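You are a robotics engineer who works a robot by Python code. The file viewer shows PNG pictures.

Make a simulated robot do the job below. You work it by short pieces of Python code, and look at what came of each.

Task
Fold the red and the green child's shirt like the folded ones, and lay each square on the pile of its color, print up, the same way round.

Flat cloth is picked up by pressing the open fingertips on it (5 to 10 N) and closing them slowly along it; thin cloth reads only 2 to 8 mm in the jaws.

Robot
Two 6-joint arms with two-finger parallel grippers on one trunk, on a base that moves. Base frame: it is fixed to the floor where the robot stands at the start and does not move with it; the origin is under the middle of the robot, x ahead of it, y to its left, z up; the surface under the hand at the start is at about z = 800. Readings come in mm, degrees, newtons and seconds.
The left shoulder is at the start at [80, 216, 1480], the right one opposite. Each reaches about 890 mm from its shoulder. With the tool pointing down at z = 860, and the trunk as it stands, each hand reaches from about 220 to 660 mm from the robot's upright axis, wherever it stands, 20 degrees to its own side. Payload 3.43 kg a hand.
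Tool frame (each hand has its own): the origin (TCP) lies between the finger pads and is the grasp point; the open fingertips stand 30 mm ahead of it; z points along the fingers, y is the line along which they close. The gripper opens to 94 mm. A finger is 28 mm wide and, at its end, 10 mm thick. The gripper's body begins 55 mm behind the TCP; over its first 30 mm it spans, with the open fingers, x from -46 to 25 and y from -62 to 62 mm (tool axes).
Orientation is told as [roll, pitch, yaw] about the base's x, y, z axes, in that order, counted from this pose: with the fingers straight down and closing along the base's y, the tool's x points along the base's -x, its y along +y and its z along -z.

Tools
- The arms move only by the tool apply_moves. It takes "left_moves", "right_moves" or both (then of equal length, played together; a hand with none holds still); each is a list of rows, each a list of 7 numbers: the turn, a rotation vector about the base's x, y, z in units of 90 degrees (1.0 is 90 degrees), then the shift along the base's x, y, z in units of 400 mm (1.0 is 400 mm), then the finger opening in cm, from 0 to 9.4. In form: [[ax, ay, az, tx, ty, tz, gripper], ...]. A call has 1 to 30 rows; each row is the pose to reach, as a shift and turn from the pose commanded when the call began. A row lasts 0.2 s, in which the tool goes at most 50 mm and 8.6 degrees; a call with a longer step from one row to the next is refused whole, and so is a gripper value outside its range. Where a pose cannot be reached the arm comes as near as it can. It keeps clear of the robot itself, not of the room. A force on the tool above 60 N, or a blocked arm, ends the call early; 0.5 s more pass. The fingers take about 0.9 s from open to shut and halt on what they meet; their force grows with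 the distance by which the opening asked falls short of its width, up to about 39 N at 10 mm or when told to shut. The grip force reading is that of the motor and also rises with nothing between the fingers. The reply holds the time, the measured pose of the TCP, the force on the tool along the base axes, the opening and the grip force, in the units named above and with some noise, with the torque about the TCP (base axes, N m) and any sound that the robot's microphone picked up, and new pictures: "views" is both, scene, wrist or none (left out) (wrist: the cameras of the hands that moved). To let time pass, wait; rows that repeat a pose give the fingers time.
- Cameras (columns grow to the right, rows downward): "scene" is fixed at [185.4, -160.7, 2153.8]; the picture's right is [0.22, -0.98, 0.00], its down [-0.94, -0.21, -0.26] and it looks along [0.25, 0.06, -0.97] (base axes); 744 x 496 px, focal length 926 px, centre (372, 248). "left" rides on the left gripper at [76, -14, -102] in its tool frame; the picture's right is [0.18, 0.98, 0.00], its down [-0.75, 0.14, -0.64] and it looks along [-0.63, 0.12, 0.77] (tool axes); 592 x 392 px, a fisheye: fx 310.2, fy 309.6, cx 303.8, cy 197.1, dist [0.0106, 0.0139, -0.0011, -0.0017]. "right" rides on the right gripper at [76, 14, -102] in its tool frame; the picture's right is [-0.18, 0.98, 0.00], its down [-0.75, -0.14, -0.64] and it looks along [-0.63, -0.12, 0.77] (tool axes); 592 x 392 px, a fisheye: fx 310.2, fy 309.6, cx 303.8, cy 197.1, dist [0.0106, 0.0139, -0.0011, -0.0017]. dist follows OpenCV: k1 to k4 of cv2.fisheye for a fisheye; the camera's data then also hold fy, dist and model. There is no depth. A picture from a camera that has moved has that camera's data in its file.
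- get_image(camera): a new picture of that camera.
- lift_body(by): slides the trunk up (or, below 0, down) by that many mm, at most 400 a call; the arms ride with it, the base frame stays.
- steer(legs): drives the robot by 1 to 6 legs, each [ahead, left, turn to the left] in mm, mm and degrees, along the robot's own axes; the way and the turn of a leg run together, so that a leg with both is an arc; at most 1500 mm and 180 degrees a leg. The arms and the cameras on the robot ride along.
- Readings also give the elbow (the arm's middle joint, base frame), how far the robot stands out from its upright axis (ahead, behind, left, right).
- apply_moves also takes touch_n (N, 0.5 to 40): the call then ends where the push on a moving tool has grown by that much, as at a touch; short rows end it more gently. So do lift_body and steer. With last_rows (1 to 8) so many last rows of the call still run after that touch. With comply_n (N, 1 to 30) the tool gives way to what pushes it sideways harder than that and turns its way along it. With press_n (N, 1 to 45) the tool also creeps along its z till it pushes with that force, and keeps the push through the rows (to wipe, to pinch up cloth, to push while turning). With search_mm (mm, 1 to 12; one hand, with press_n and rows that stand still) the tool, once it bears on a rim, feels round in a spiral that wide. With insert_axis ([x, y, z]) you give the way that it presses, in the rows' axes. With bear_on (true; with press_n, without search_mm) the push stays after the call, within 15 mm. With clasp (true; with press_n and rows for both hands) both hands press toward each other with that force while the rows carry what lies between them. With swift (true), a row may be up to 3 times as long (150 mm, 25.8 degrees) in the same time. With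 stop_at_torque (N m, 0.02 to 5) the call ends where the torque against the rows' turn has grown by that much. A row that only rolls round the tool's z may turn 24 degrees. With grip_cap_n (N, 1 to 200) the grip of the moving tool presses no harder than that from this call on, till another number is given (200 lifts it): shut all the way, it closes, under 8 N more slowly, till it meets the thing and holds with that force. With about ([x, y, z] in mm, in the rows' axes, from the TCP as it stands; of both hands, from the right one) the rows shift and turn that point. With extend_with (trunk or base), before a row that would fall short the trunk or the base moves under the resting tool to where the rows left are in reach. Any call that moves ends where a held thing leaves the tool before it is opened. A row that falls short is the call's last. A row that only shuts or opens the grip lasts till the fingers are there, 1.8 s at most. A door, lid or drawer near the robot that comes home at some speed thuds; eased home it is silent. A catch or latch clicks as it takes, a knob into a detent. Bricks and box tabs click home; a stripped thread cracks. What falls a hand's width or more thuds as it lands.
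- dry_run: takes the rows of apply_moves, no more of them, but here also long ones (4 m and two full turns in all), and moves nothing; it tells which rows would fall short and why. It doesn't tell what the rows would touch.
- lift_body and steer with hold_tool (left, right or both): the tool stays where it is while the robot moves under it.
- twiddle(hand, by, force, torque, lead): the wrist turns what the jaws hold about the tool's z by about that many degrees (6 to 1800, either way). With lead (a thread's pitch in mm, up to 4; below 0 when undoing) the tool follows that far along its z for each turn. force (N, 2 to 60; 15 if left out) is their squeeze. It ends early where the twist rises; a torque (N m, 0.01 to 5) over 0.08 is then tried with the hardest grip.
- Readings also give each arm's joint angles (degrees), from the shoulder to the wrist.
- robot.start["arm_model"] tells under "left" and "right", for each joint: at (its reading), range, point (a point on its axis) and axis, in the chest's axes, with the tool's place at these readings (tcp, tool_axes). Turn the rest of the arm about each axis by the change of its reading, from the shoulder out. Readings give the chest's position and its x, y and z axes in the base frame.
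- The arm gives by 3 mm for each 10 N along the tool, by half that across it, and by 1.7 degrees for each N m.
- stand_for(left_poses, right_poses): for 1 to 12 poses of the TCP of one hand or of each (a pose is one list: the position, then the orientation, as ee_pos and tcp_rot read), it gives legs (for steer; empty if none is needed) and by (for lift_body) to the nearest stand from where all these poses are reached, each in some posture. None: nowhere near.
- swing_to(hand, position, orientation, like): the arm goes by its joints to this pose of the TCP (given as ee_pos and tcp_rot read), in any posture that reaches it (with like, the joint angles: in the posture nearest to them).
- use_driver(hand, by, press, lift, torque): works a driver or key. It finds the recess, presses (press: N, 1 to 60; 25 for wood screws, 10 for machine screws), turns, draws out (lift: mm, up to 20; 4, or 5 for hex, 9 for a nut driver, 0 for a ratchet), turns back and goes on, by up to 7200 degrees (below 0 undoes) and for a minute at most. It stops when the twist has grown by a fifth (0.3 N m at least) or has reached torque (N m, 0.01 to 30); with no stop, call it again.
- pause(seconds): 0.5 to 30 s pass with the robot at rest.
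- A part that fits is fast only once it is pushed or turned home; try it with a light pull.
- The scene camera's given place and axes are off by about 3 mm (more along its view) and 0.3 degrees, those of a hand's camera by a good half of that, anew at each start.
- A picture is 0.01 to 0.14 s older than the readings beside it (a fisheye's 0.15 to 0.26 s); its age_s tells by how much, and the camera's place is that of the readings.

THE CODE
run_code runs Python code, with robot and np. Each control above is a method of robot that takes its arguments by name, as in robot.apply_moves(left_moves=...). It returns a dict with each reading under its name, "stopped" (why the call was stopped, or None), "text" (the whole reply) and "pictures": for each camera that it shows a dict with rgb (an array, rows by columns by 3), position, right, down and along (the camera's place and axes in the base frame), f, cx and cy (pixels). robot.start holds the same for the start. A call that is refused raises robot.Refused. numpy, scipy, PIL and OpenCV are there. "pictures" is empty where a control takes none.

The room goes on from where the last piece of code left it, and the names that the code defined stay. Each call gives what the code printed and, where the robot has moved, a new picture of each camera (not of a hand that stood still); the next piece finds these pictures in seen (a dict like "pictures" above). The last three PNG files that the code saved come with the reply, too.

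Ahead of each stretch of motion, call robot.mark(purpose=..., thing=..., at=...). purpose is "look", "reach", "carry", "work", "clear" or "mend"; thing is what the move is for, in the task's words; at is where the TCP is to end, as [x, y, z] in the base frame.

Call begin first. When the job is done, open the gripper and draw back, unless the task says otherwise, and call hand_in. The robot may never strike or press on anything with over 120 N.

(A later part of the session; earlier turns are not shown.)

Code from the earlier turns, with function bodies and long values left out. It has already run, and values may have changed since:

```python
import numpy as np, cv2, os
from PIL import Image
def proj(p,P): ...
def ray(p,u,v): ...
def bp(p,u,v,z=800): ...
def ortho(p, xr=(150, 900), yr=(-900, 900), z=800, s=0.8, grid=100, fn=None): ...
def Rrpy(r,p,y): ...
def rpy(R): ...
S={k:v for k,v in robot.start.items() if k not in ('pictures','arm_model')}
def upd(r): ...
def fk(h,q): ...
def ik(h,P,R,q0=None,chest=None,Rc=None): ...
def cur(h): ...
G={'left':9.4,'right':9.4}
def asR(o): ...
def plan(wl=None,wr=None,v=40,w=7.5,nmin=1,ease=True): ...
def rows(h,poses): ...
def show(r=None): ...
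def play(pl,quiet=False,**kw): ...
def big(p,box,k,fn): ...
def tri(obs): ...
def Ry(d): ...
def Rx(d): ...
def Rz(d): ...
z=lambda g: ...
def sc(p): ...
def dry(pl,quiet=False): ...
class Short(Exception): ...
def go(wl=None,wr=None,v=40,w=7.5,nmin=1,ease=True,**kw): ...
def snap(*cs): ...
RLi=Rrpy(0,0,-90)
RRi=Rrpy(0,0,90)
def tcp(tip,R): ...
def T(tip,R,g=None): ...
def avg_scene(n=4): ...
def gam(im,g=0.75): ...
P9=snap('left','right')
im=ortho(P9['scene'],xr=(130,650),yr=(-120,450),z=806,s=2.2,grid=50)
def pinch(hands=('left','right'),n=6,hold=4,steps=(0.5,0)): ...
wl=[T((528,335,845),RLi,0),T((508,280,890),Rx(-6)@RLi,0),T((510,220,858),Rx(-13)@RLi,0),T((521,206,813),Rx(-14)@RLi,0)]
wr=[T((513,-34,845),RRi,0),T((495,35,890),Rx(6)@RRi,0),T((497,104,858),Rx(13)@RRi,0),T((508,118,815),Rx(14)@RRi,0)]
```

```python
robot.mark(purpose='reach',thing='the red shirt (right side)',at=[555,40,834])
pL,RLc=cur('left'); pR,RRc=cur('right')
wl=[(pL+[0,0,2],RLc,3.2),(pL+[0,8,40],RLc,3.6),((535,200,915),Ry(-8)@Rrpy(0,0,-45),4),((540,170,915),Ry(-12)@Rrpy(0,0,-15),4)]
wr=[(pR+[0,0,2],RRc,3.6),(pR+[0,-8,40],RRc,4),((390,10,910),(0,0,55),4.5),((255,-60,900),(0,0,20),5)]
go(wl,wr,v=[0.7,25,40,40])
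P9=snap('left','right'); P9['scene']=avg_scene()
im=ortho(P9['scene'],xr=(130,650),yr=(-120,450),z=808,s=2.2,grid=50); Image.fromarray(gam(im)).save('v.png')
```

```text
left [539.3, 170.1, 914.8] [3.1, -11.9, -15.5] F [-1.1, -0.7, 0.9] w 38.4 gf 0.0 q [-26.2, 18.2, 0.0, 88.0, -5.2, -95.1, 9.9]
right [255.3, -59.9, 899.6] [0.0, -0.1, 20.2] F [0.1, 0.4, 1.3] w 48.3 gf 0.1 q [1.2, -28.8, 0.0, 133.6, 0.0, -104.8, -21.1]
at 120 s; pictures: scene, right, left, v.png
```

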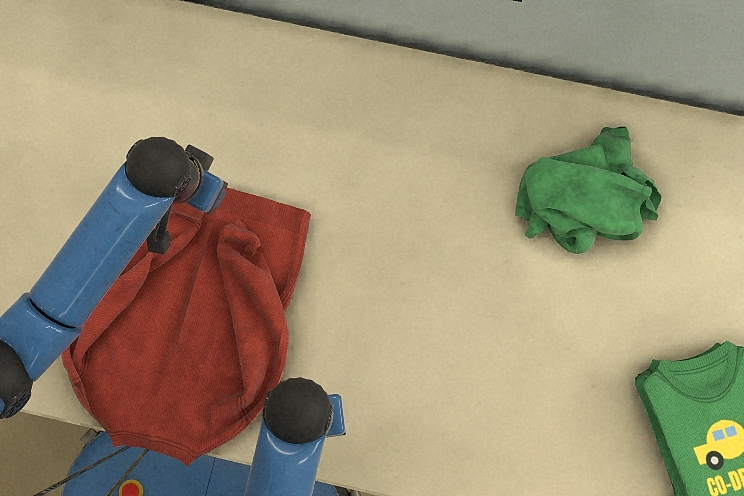

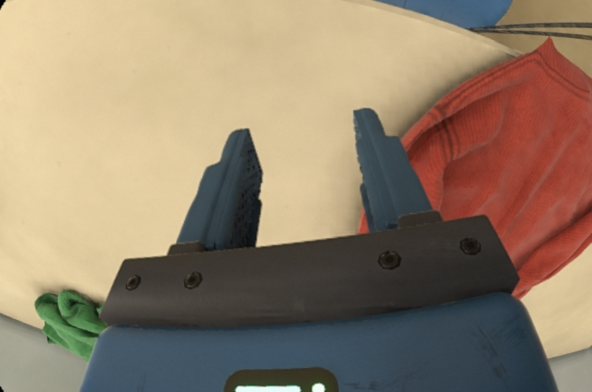

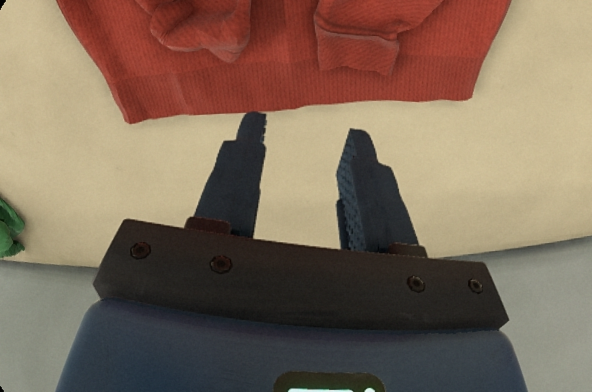

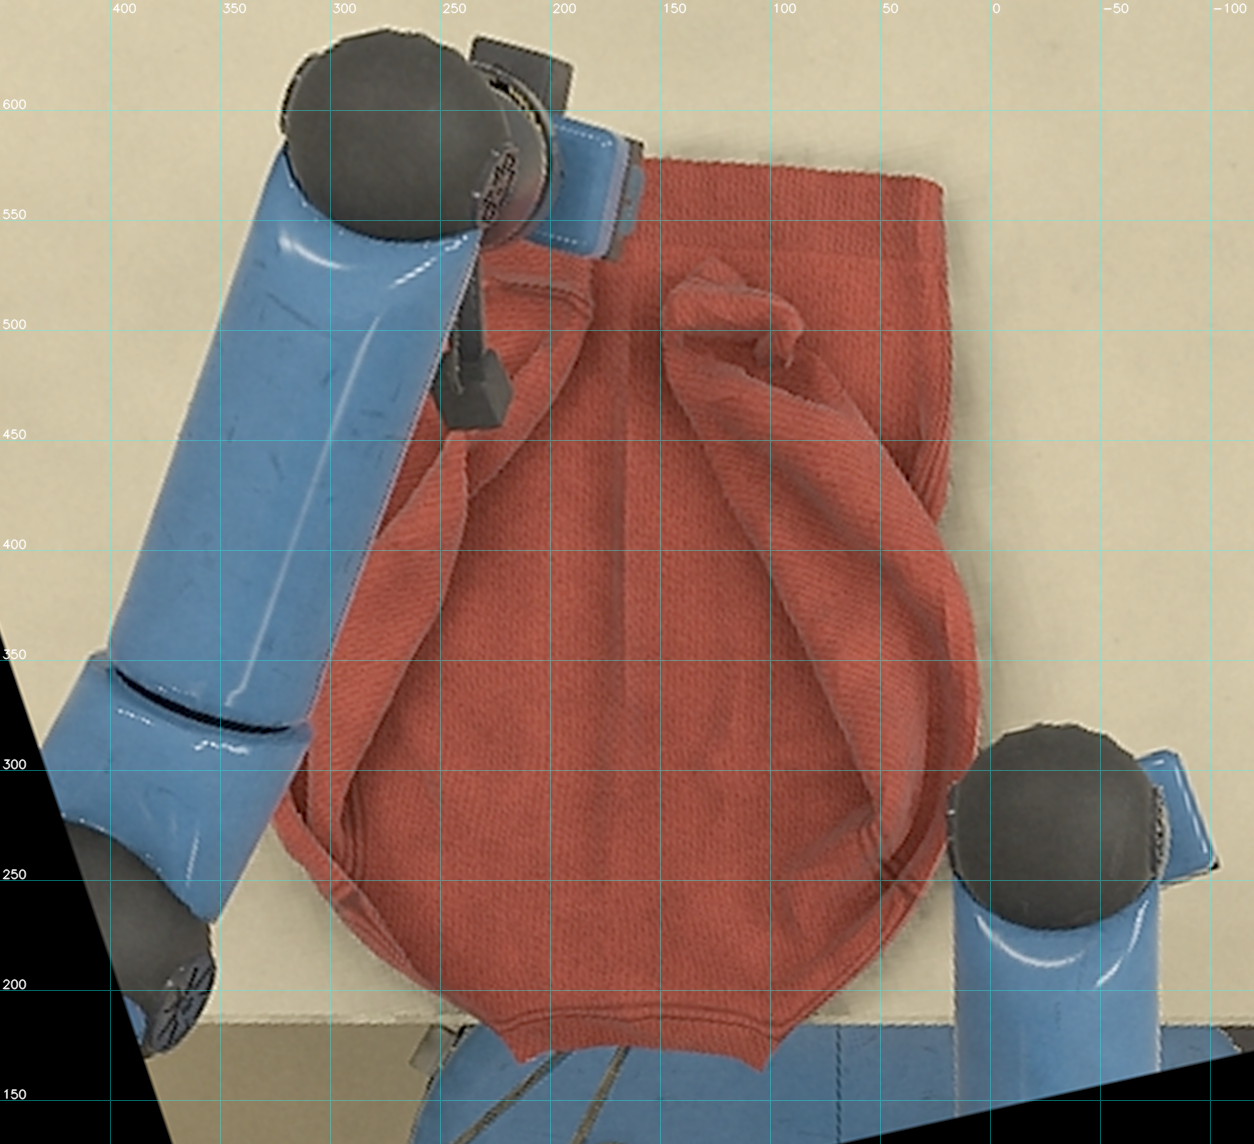

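```python
go([((535,50,915),Ry(-3)@Rrpy(0,0,0),3.2)],[((275,26,912),(0,0,0),4.2)],v=35)
upd(robot.lift_body(by=-45)); show()
P9=snap('left','right')
a=ortho(P9['left'],xr=(460,620),yr=(-30,170),z=805,s=4,grid=20)
b=ortho(P9['right'],xr=(190,350),yr=(-30,170),z=812,s=4,grid=20)
Image.fromarray(gam(np.hstack([a,b]))).save('v.png')
```

```text
left [536.0, 49.6, 914.9] [-0.1, -3.1, 0.2] F [0.2, -1.0, 1.0] w 32.3 gf 0.1 q [-36.2, 33.6, 0.0, 64.2, -1.8, -95.3, 36.0]
right [274.6, 26.2, 911.9] [-0.1, -0.1, -0.1] F [-0.4, -0.3, 1.0] w 42.2 gf 0.1 q [-23.2, -21.9, 0.0, 131.6, -0.1, -109.7, 23.4]
left [536.1, 49.7, 870.2] [0.0, -3.0, 0.2] F [0.3, -0.9, 2.3] w 32.3 gf 0.1 q [-36.2, 33.7, 0.0, 63.9, -1.7, -95.2, 36.0]
right [275.0, 26.1, 867.0] [-0.1, -0.1, -0.1] F [-2.3, -0.1, 2.9] w 42.2 gf 0.0 q [-23.1, -21.8, 0.0, 131.5, -0.1, -109.6, 23.3]
at 123 s; pictures: scene, right, left, v.png
```

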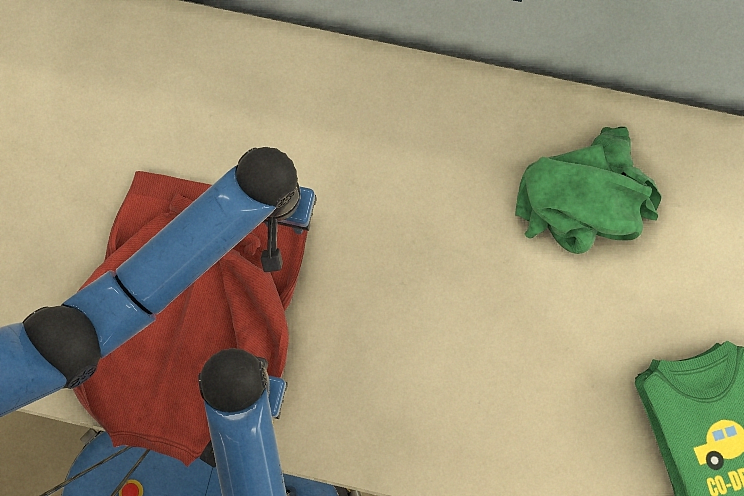

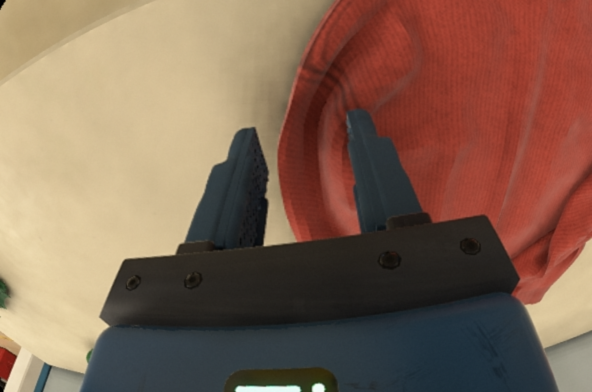

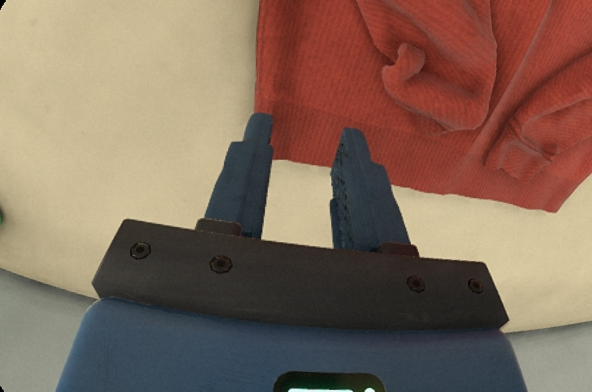

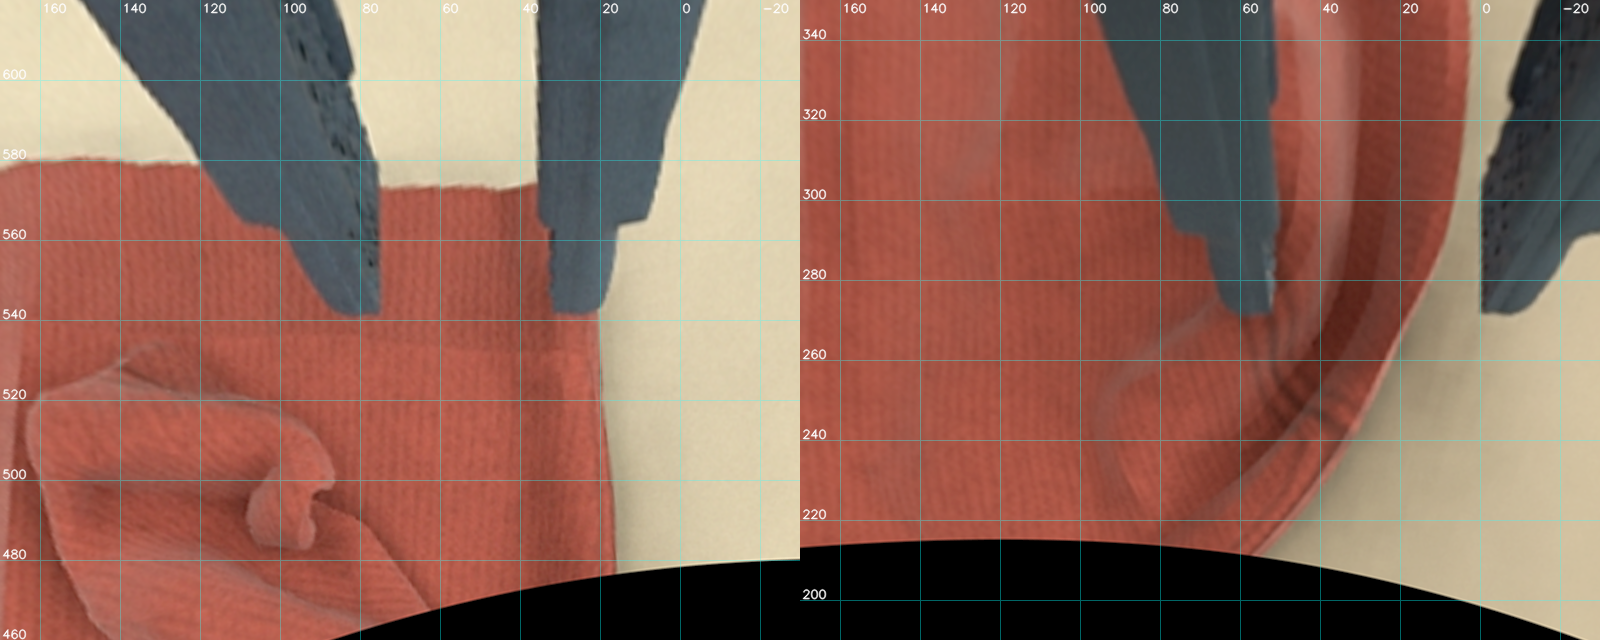

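```python
go([((546,36,850),(0,0,0),3.2),((548,35,835),(0,0,0),3.2)],[((275,26,852),(0,0,0),4.2),((275,27,838),(0,0,0),4.2)],v=[15,10])
pinch(n=5,steps=(0,))
```

```text
left [547.9, 35.6, 834.9] [-0.1, 0.0, 0.2] F [0.2, -1.1, 1.5] w 32.3 gf 0.1 q [-36.0, 40.5, 0.0, 45.6, 0.1, -86.0, 36.0]
right [274.5, 26.8, 837.9] [0.4, 0.0, -0.1] F [-1.5, -0.8, 3.6] w 42.2 gf 0.1 q [-22.9, -22.8, 0.0, 126.9, 0.4, -103.9, 23.2]
left [548.4, 34.9, 832.7] [0.3, 0.1, 0.3] F [-0.3, -0.7, 4.5] w 4.2 gf 6.0 q [-36.1, 41.3, 0.0, 43.6, -0.2, -85.2, 36.2]
right [274.2, 27.2, 835.3] [0.5, -0.2, 0.0] F [-1.7, -0.9, 4.9] w 3.8 gf 39.0 q [-22.9, -23.0, 0.0, 126.5, 0.4, -103.1, 23.2]
dt 6.0
at 130 s; pictures: scene, right, left
```

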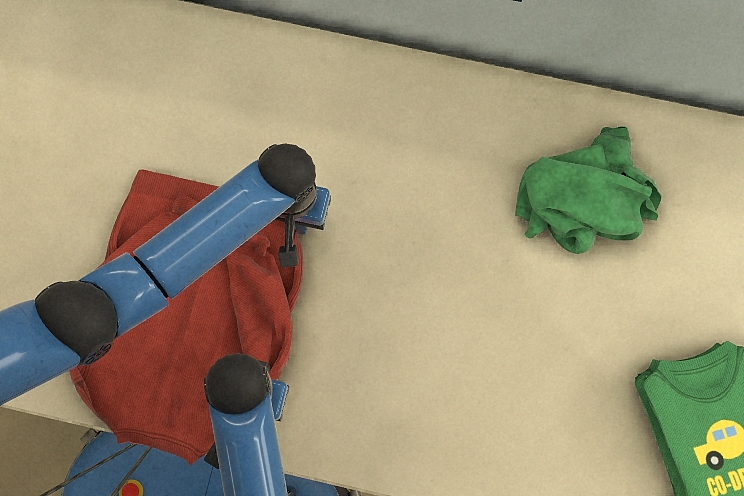

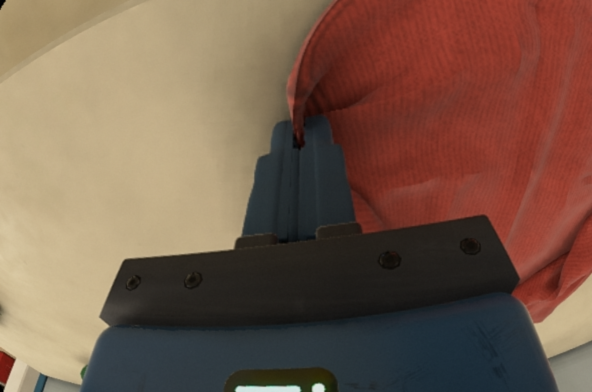

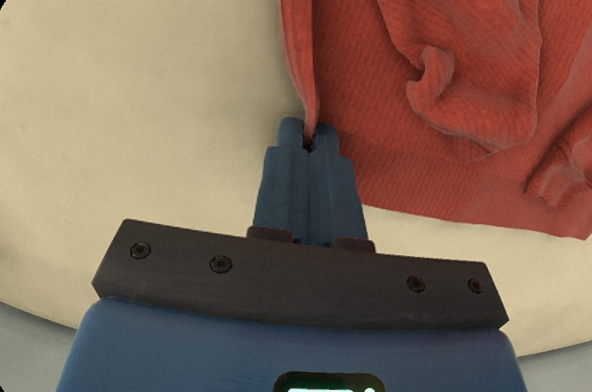

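```python
robot.mark(purpose='work',thing='the red shirt (fold the right side in)',at=[548,96,845])
D=Rrpy(0,0,0)
wl=[T((548,41,826),D,0),T((548,66,843),Rx(-6)@D,0),T((548,88,833),Rx(-13)@D,0),T((548,96,814),Rx(-18)@D,0)]
wr=[T((274,35,830),D,0),T((274,68,848),D,0),T((274,96,838),D,0),T((274,105,818),D,0)]
go(wl,wr,v=15)
```

```text
left [547.3, 105.8, 841.2] [-18.1, 0.0, -0.3] F [-1.0, -0.9, 1.4] w 4.2 gf 5.7 q [-23.8, 25.9, 0.0, 70.1, 16.6, -88.6, 24.0]
right [274.5, 104.7, 846.5] [-0.1, 0.2, 0.0] F [-1.4, -1.1, 4.0] w 3.8 gf 39.0 q [-39.6, -15.5, 0.0, 123.0, 0.0, -107.7, 39.9]
at 133 s; pictures: scene, right, left
```

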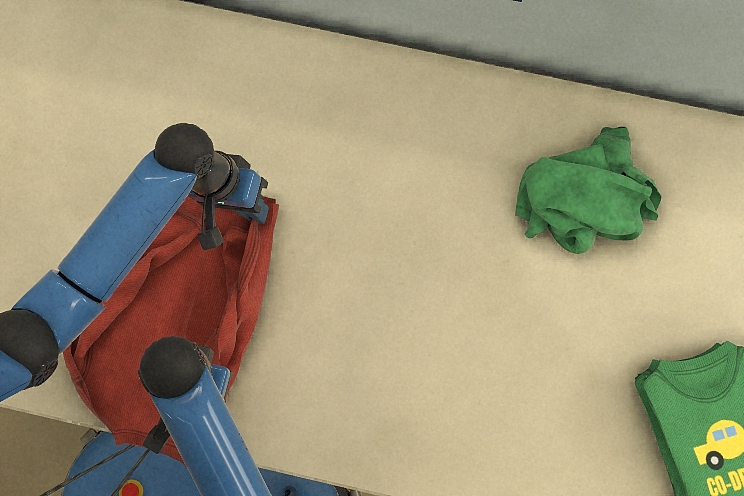

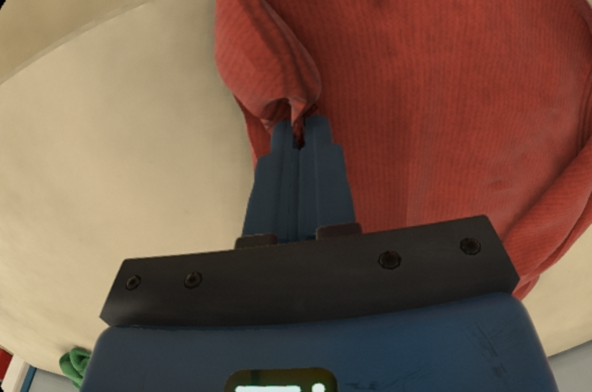

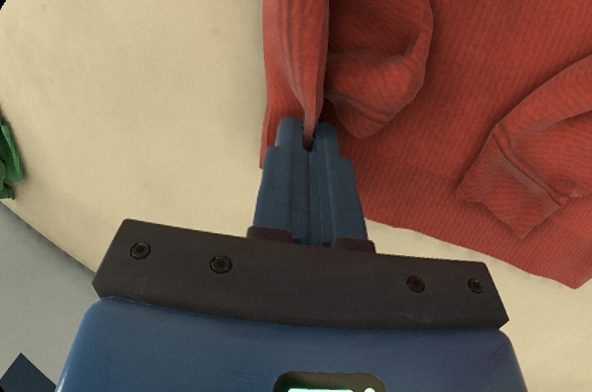

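```python
P9=snap('left','right'); P9['scene']=avg_scene(2)
im=ortho(P9['scene'],xr=(130,650),yr=(-20,400),z=810,s=2,grid=50)
a=ortho(P9['left'],xr=(490,620),yr=(40,340),z=806,s=2.5,grid=20)
b=ortho(P9['right'],xr=(160,446),yr=(40,340),z=808,s=2.5,grid=20)
c=np.vstack([a,b])[:im.shape[0]]
Image.fromarray(gam(np.hstack([im[:c.shape[0]],c]))).save('v.png')
```

```text
at 138 s; pictures: v.png
```

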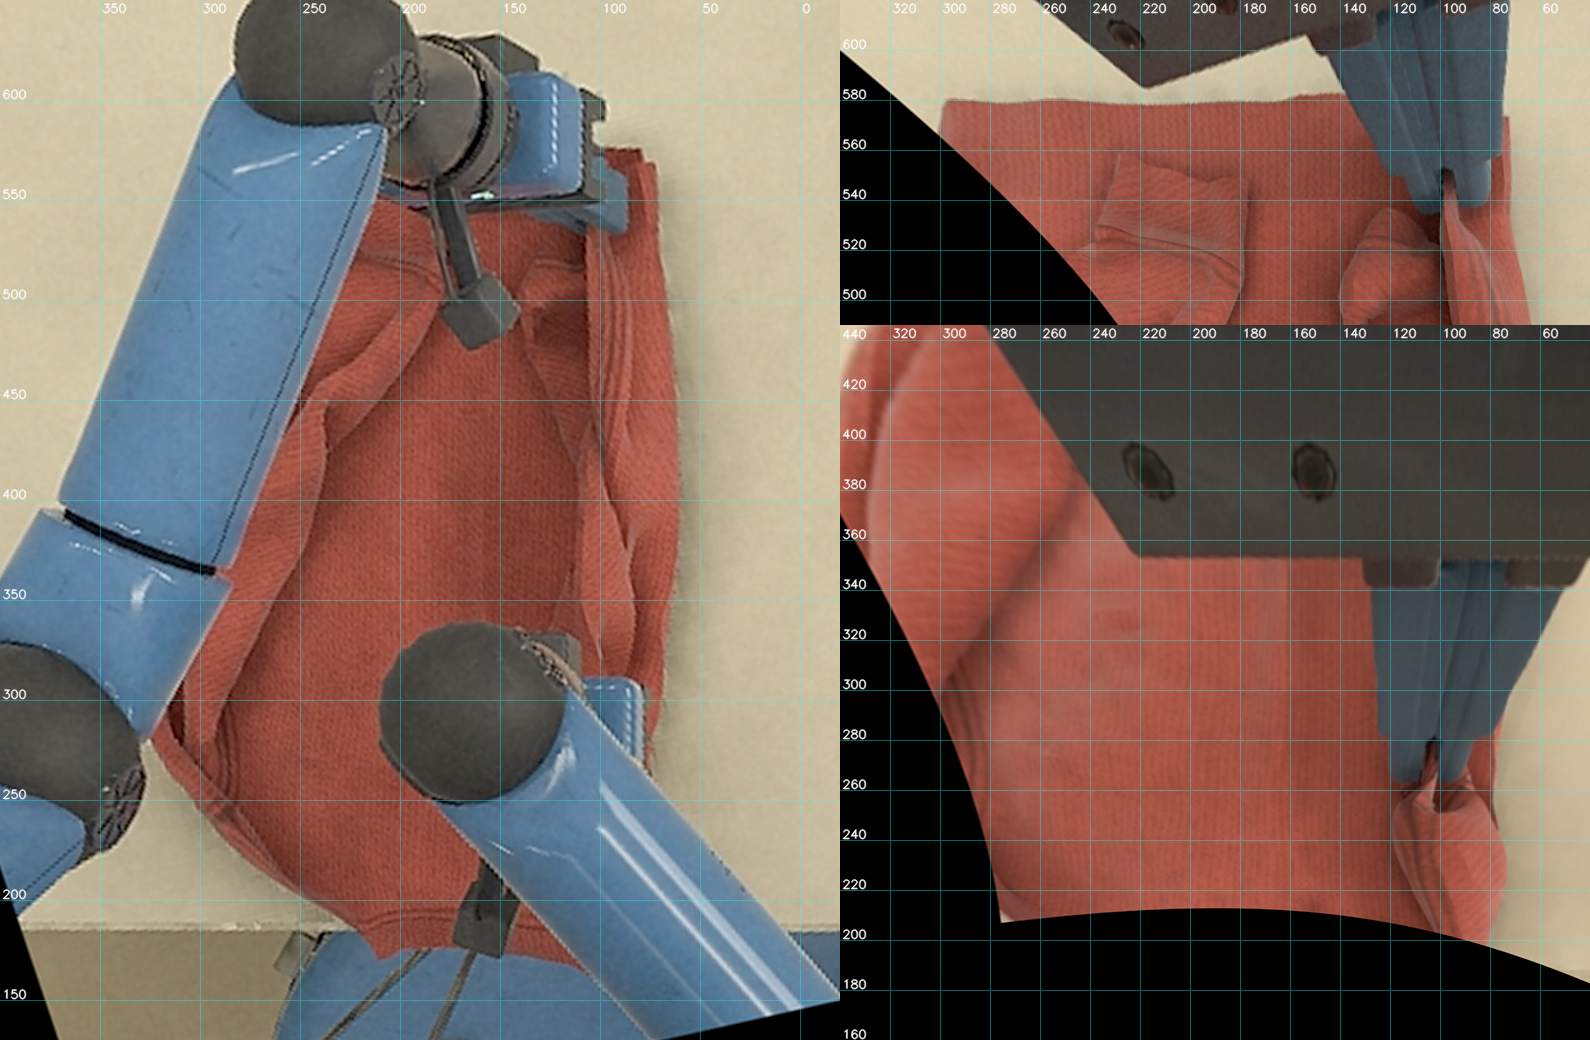

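```python
robot.mark(purpose='clear',thing='the red shirt (right side)',at=[548,150,880])
wl=[T((548,102,815),Rx(-16)@D,2.4),T((550,142,813),Rx(-10)@D,2.4),T((550,160,850),Rx(-4)@D,2.6),((500,330,890),Ry(-5)@D,3.5)]
wr=[T((274,110,818),D,2.4),T((274,146,816),D,2.4),T((280,152,848),Ry(-5)@D,2.6),((330,120,890),Ry(-10)@D,3.2)]
go(wl,wr,v=[2,14,20,40])
```

```text
left [500.7, 329.5, 889.2] [-0.3, -4.9, 0.0] F [-0.8, -0.6, 1.1] w 35.5 gf 0.1 q [-6.4, 10.2, 0.0, 103.5, -0.3, -108.8, 6.0]
right [330.2, 119.8, 890.2] [0.0, -10.0, 0.1] F [-3.3, 1.0, 0.6] w 31.7 gf 0.0 q [-39.4, -9.7, 0.0, 125.6, -6.7, -108.1, 37.0]
at 142 s; pictures: scene, right, left
```

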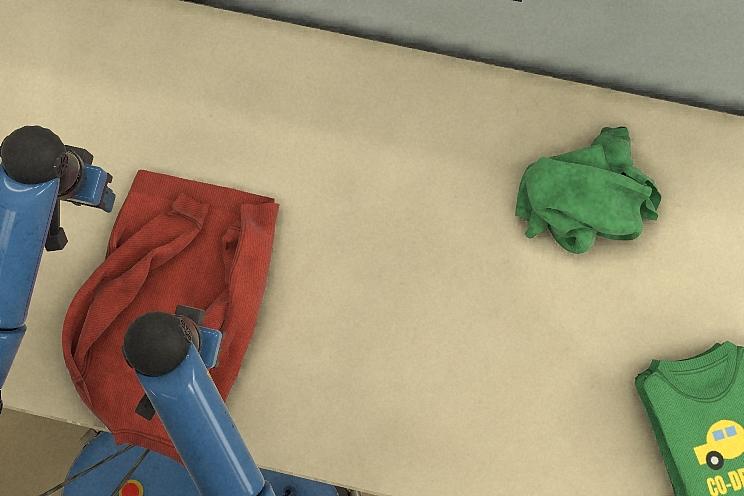

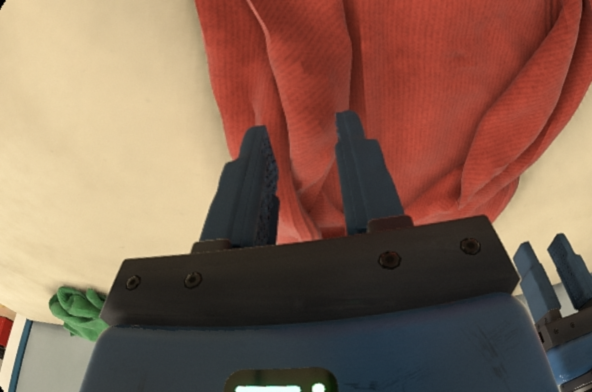

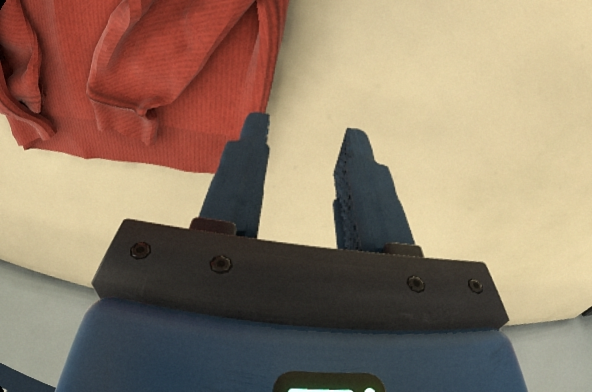

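```python
P10=snap('left','right'); P10['scene']=avg_scene(2)
im=ortho(P10['scene'],xr=(130,650),yr=(-20,400),z=810,s=2.2,grid=50)
Image.fromarray(gam(im)).save('v.png')
```

```text
at 142 s; pictures: v.png
```

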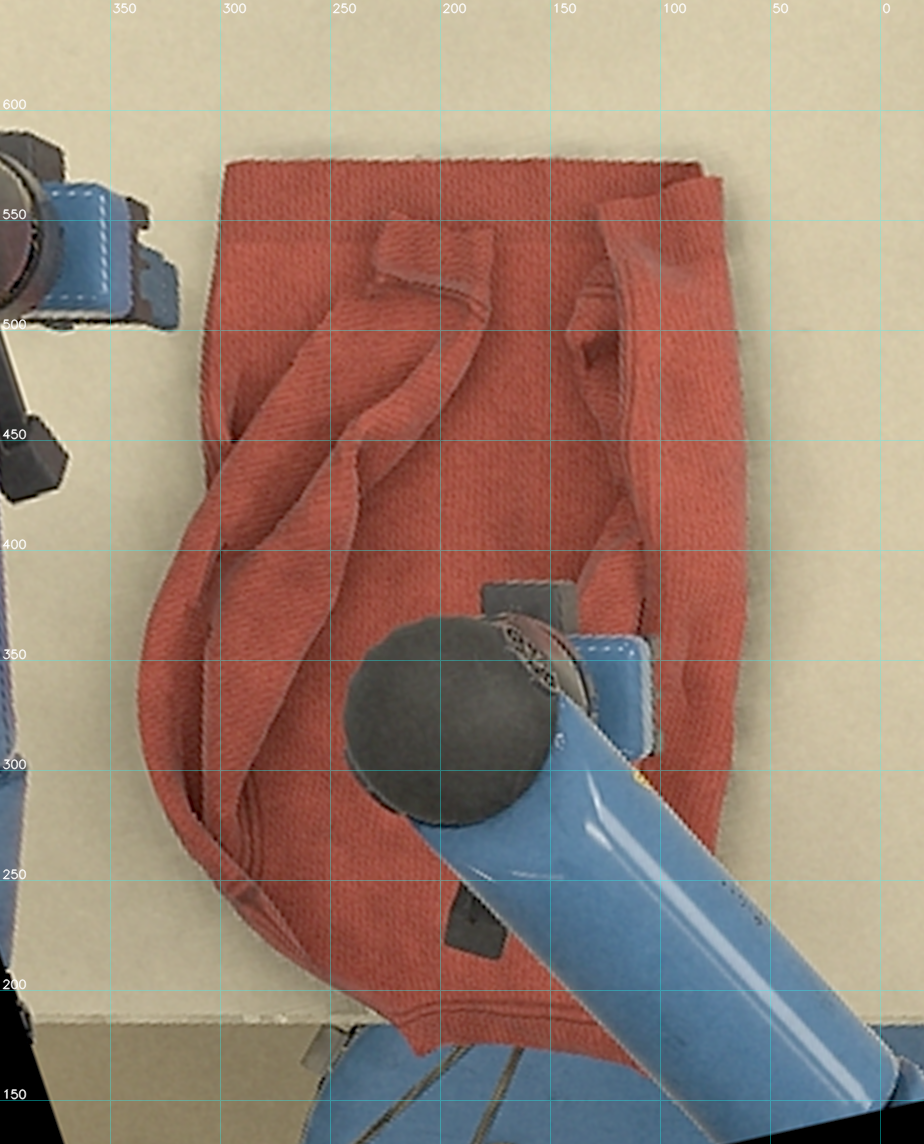

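```python
robot.mark(purpose='reach',thing='the red shirt (left side)',at=[552,286,834])
wl=[((390,370,888),Ry(-6)@D,4),((295,318,880),Ry(-3)@D,4.4),((282,303,858),D,4.4),((282,303,838),D,4.4)]
wr=[((450,150,890),Ry(-8)@D,3.2),((540,270,878),Ry(-3)@D,3.2),((552,286,855),D,3.2),((552,286,835),D,3.2)]
go(wl,wr,v=[40,40,20,12])
P10=snap('left','right')
a=ortho(P10['right'],xr=(480,620),yr=(200,360),z=805,s=4,grid=20)
b=ortho(P10['left'],xr=(210,350),yr=(200,360),z=810,s=4,grid=20)
Image.fromarray(gam(np.hstack([a,b]))).save('v.png')
```

```text
left [281.8, 303.6, 838.5] [-0.1, -0.1, -0.1] F [-0.5, -1.2, 1.6] w 44.5 gf 0.1 q [-19.4, -22.2, 0.0, 126.6, 0.0, -104.2, 19.1]
right [552.0, 285.7, 835.3] [0.0, -0.2, -0.3] F [-1.4, -0.7, 1.8] w 31.7 gf 0.1 q [-35.9, 41.7, 0.0, 43.5, -0.2, -85.0, 36.4]
at 146 s; pictures: scene, right, left, v.png
```

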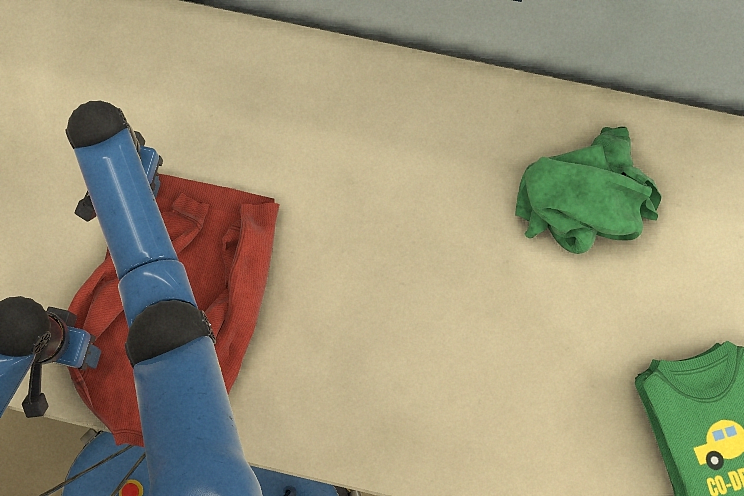

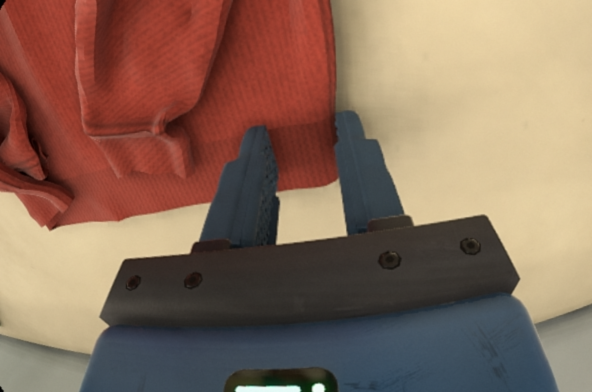

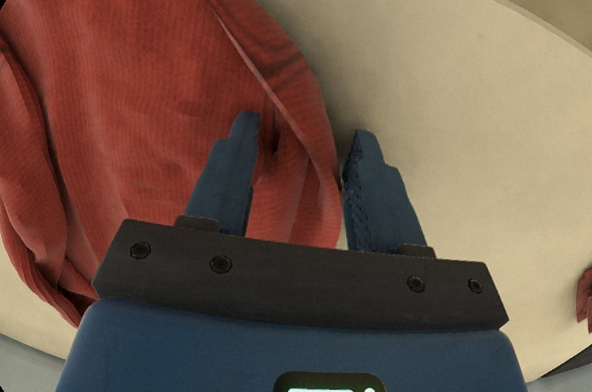

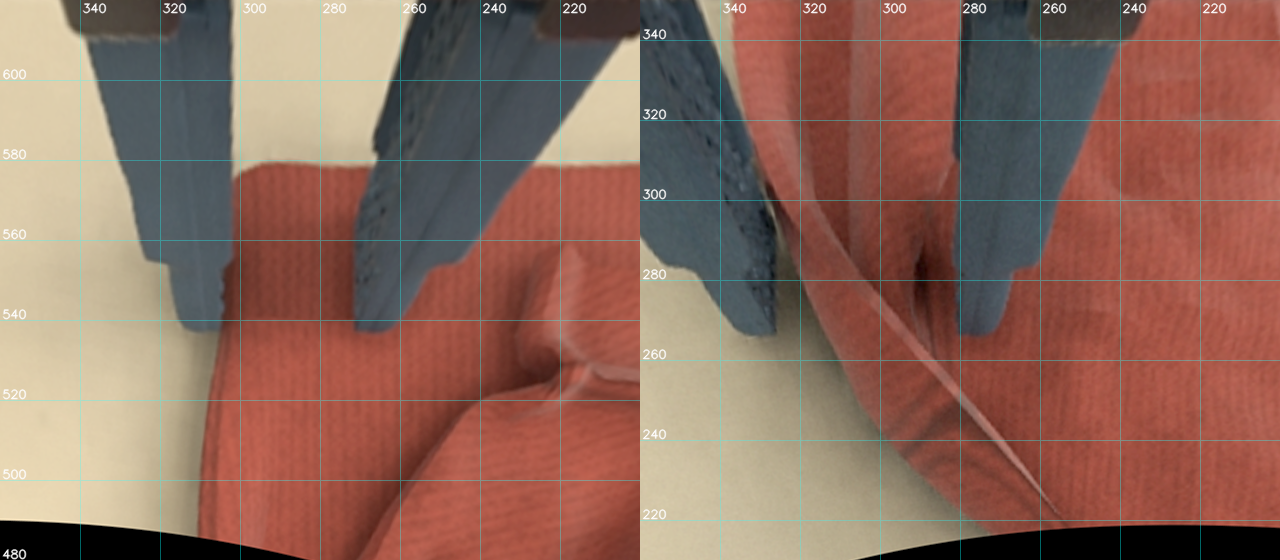

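```python
pinch(n=5,steps=(0,))
P10=snap('left','right'); P10['scene']=avg_scene(2)
im=ortho(P10['scene'],xr=(130,650),yr=(-20,400),z=810,s=2,grid=50)
Image.fromarray(gam(im)).save('v.png')
```

```text
left [281.2, 303.1, 832.8] [-0.1, -0.3, -0.1] F [0.3, -1.2, 5.1] w 6.4 gf 12.6 q [-19.6, -22.4, 0.0, 125.7, 0.0, -102.9, 19.2]
right [552.1, 286.6, 832.5] [-0.3, 0.1, -0.3] F [-2.6, -0.6, 5.2] w 3.8 gf 8.1 q [-35.9, 42.7, 0.0, 40.9, -0.2, -83.9, 36.5]
dt 6.5
at 152 s; pictures: scene, right, left, v.png
```

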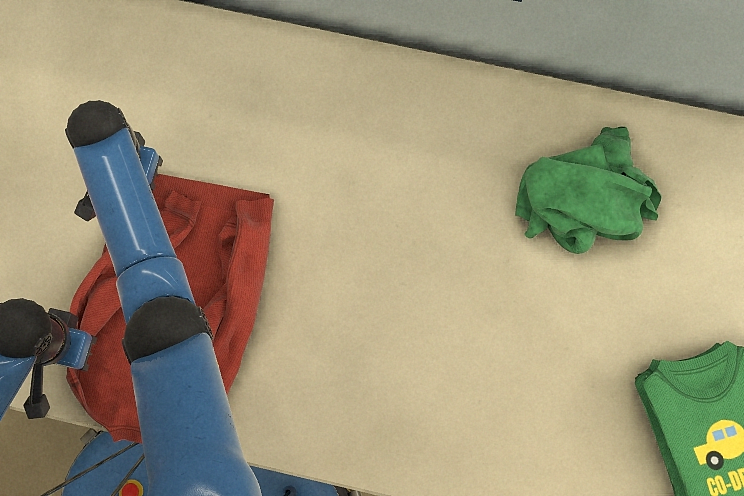

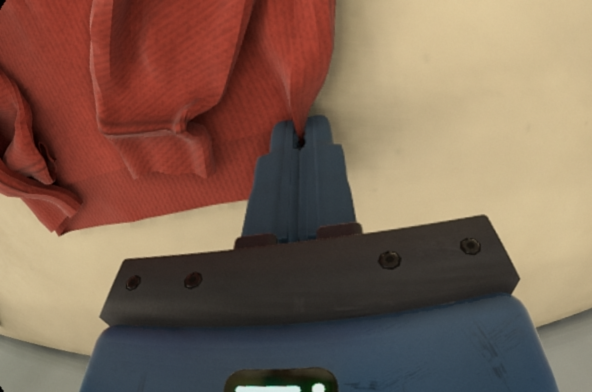

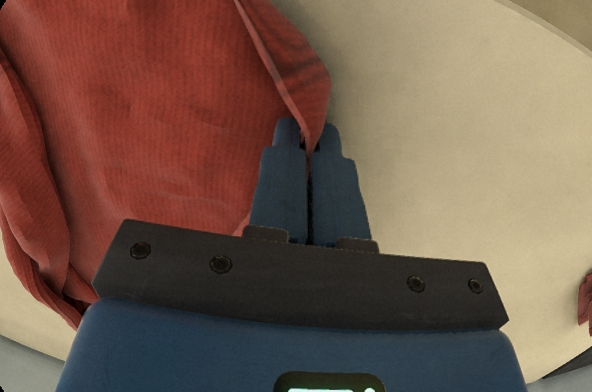

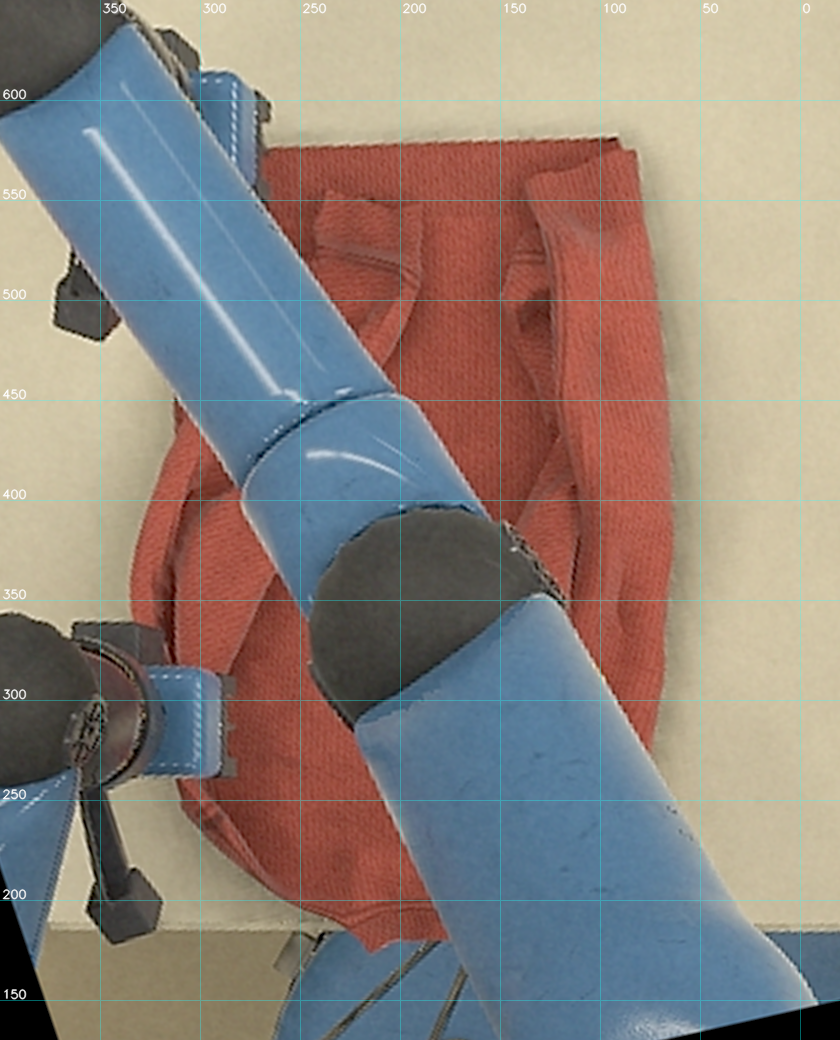

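```python
robot.mark(purpose='work',thing='the red shirt (fold the left side in)',at=[552,218,845])
wr=[T((552,280,827),D,0),T((552,252,846),Rx(6)@D,0),T((552,228,835),Rx(13)@D,0),T((552,220,816),Rx(18)@D,0)]
wl=[T((281,294,830),D,0),T((281,256,856),Ry(-3)@D,0),T((280,220,841),Ry(-2)@D,0),T((280,209,817),D,0)]
go(wl,wr,v=16)
P10=snap('left','right'); P10['scene']=avg_scene(2)
im=ortho(P10['scene'],xr=(130,650),yr=(-20,400),z=810,s=2,grid=50)
a=ortho(P10['right'],xr=(490,620),yr=(20,320),z=806,s=2.5,grid=20)
b=ortho(P10['left'],xr=(160,446),yr=(20,320),z=808,s=2.5,grid=20)
c=np.vstack([a,b])[:im.shape[0]]
Image.fromarray(gam(np.hstack([im[:c.shape[0]],c]))).save('v.png')
```

```text
left [279.8, 209.3, 846.0] [0.5, -0.1, 0.0] F [0.3, -1.2, 2.4] w 6.4 gf 13.6 q [-40.0, -14.2, 0.0, 121.9, -0.4, -108.0, 39.6]
right [551.7, 210.3, 843.4] [18.0, -0.1, 0.1] F [-0.8, 1.1, 2.3] w 3.8 gf 8.4 q [-23.2, 26.2, 0.0, 69.9, 16.4, -88.8, 24.0]
at 155 s; pictures: scene, right, left, v.png
```

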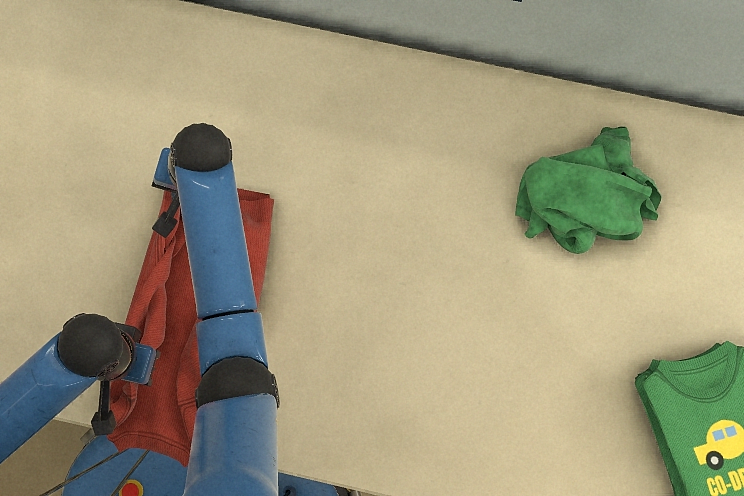

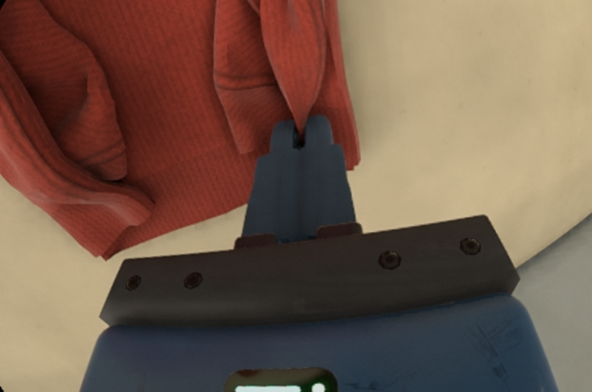

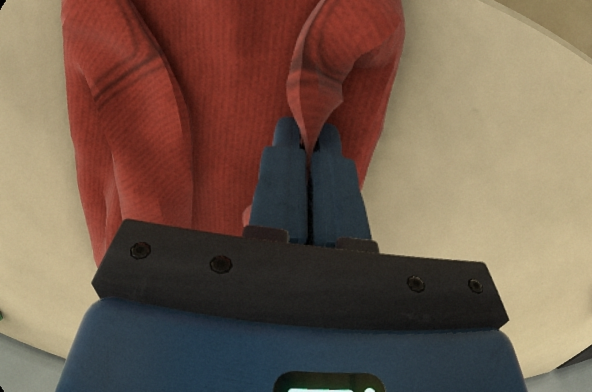

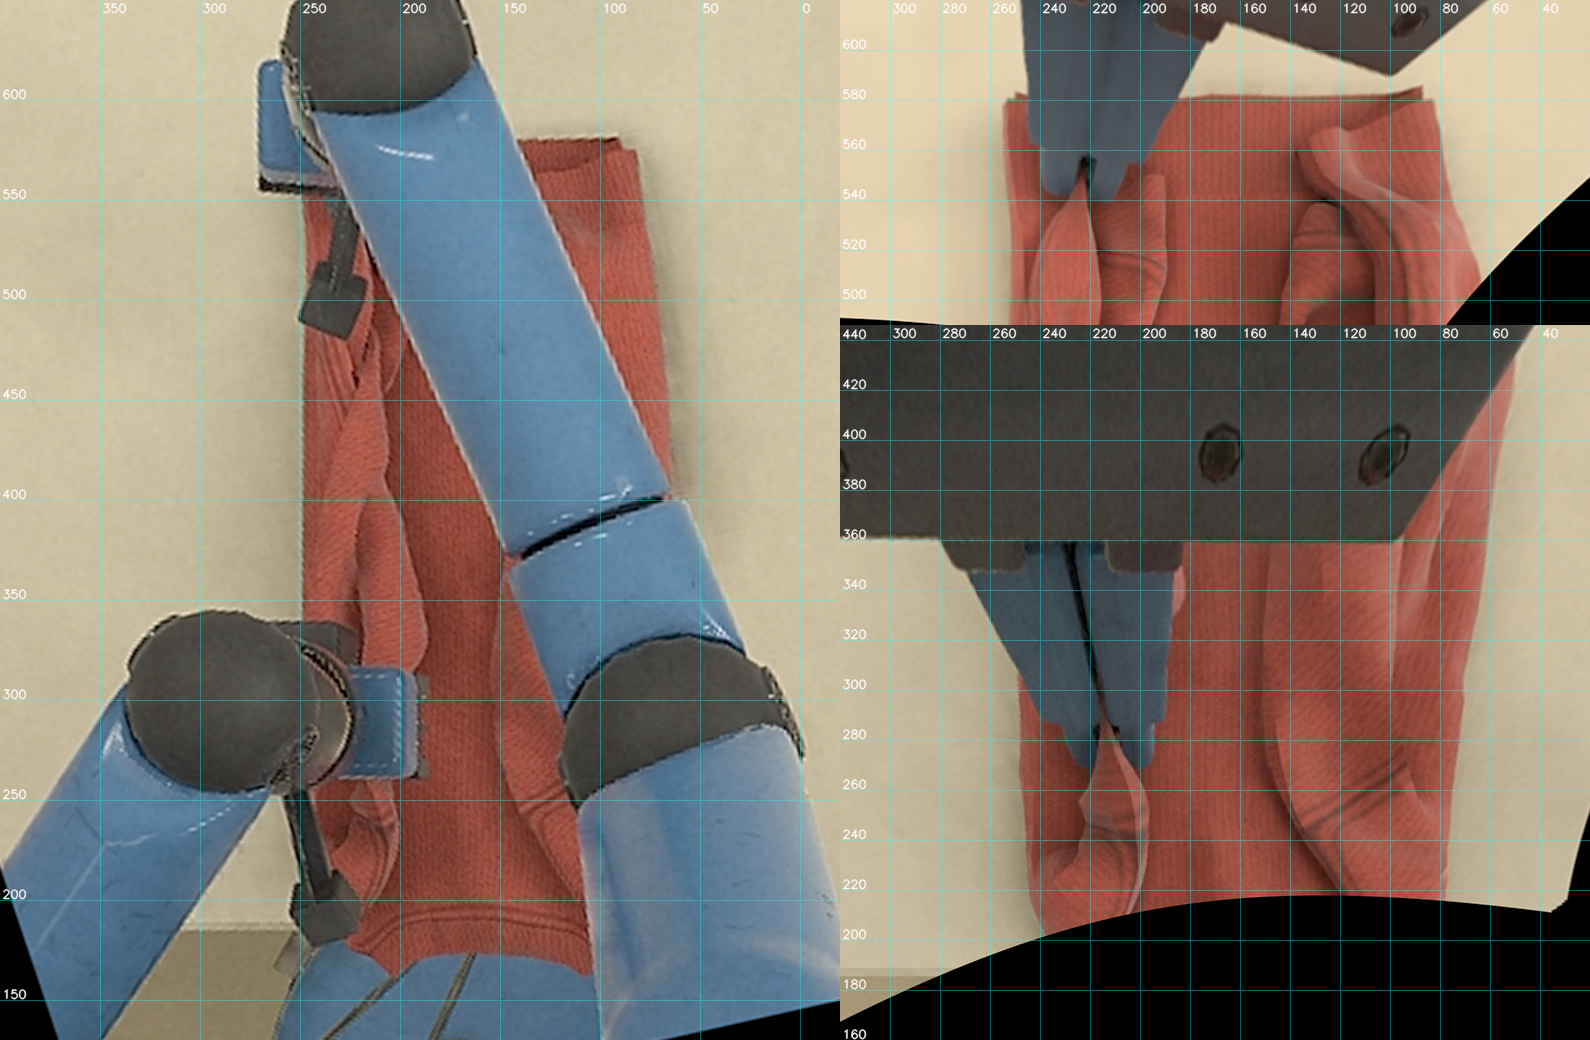

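```python
robot.mark(purpose='clear',thing='the red shirt (left side)',at=[260,290,885])
wr=[T((552,214,817),Rx(16)@D,2.4),T((554,176,815),Rx(10)@D,2.4),T((550,158,852),Rx(4)@D,2.6),((420,20,890),Ry(-8)@Rrpy(0,0,40),3.5),((270,-10,885),Ry(-5)@Rrpy(0,0,80),4)]
wl=[T((280,205,818),D,2.8),T((280,166,817),D,2.8),T((280,170,852),Ry(-5)@D,3),((270,250,885),Ry(-6)@Rrpy(0,0,-35),3.5),((255,295,885),Ry(-5)@Rrpy(0,0,-80),4)]
go(wl,wr,v=[2,14,20,40,40])
P11=snap('left','right'); P11['scene']=avg_scene(2)
im=ortho(P11['scene'],xr=(130,650),yr=(-20,400),z=812,s=2.2,grid=50)
Image.fromarray(gam(im)).save('v.png')
```

```text
left [255.3, 295.0, 885.6] [4.7, -0.4, -80.0] F [0.4, -2.7, 1.3] w 40.3 gf 0.1 q [-27.0, -26.9, 0.0, 138.0, -2.6, -107.1, -54.0]
right [269.9, -10.1, 884.9] [-4.9, -0.9, 79.9] F [-0.3, -1.7, 1.5] w 38.7 gf 0.0 q [-15.1, -27.1, 0.0, 137.9, -1.3, -106.1, -65.0]
at 159 s; pictures: scene, right, left, v.png
```

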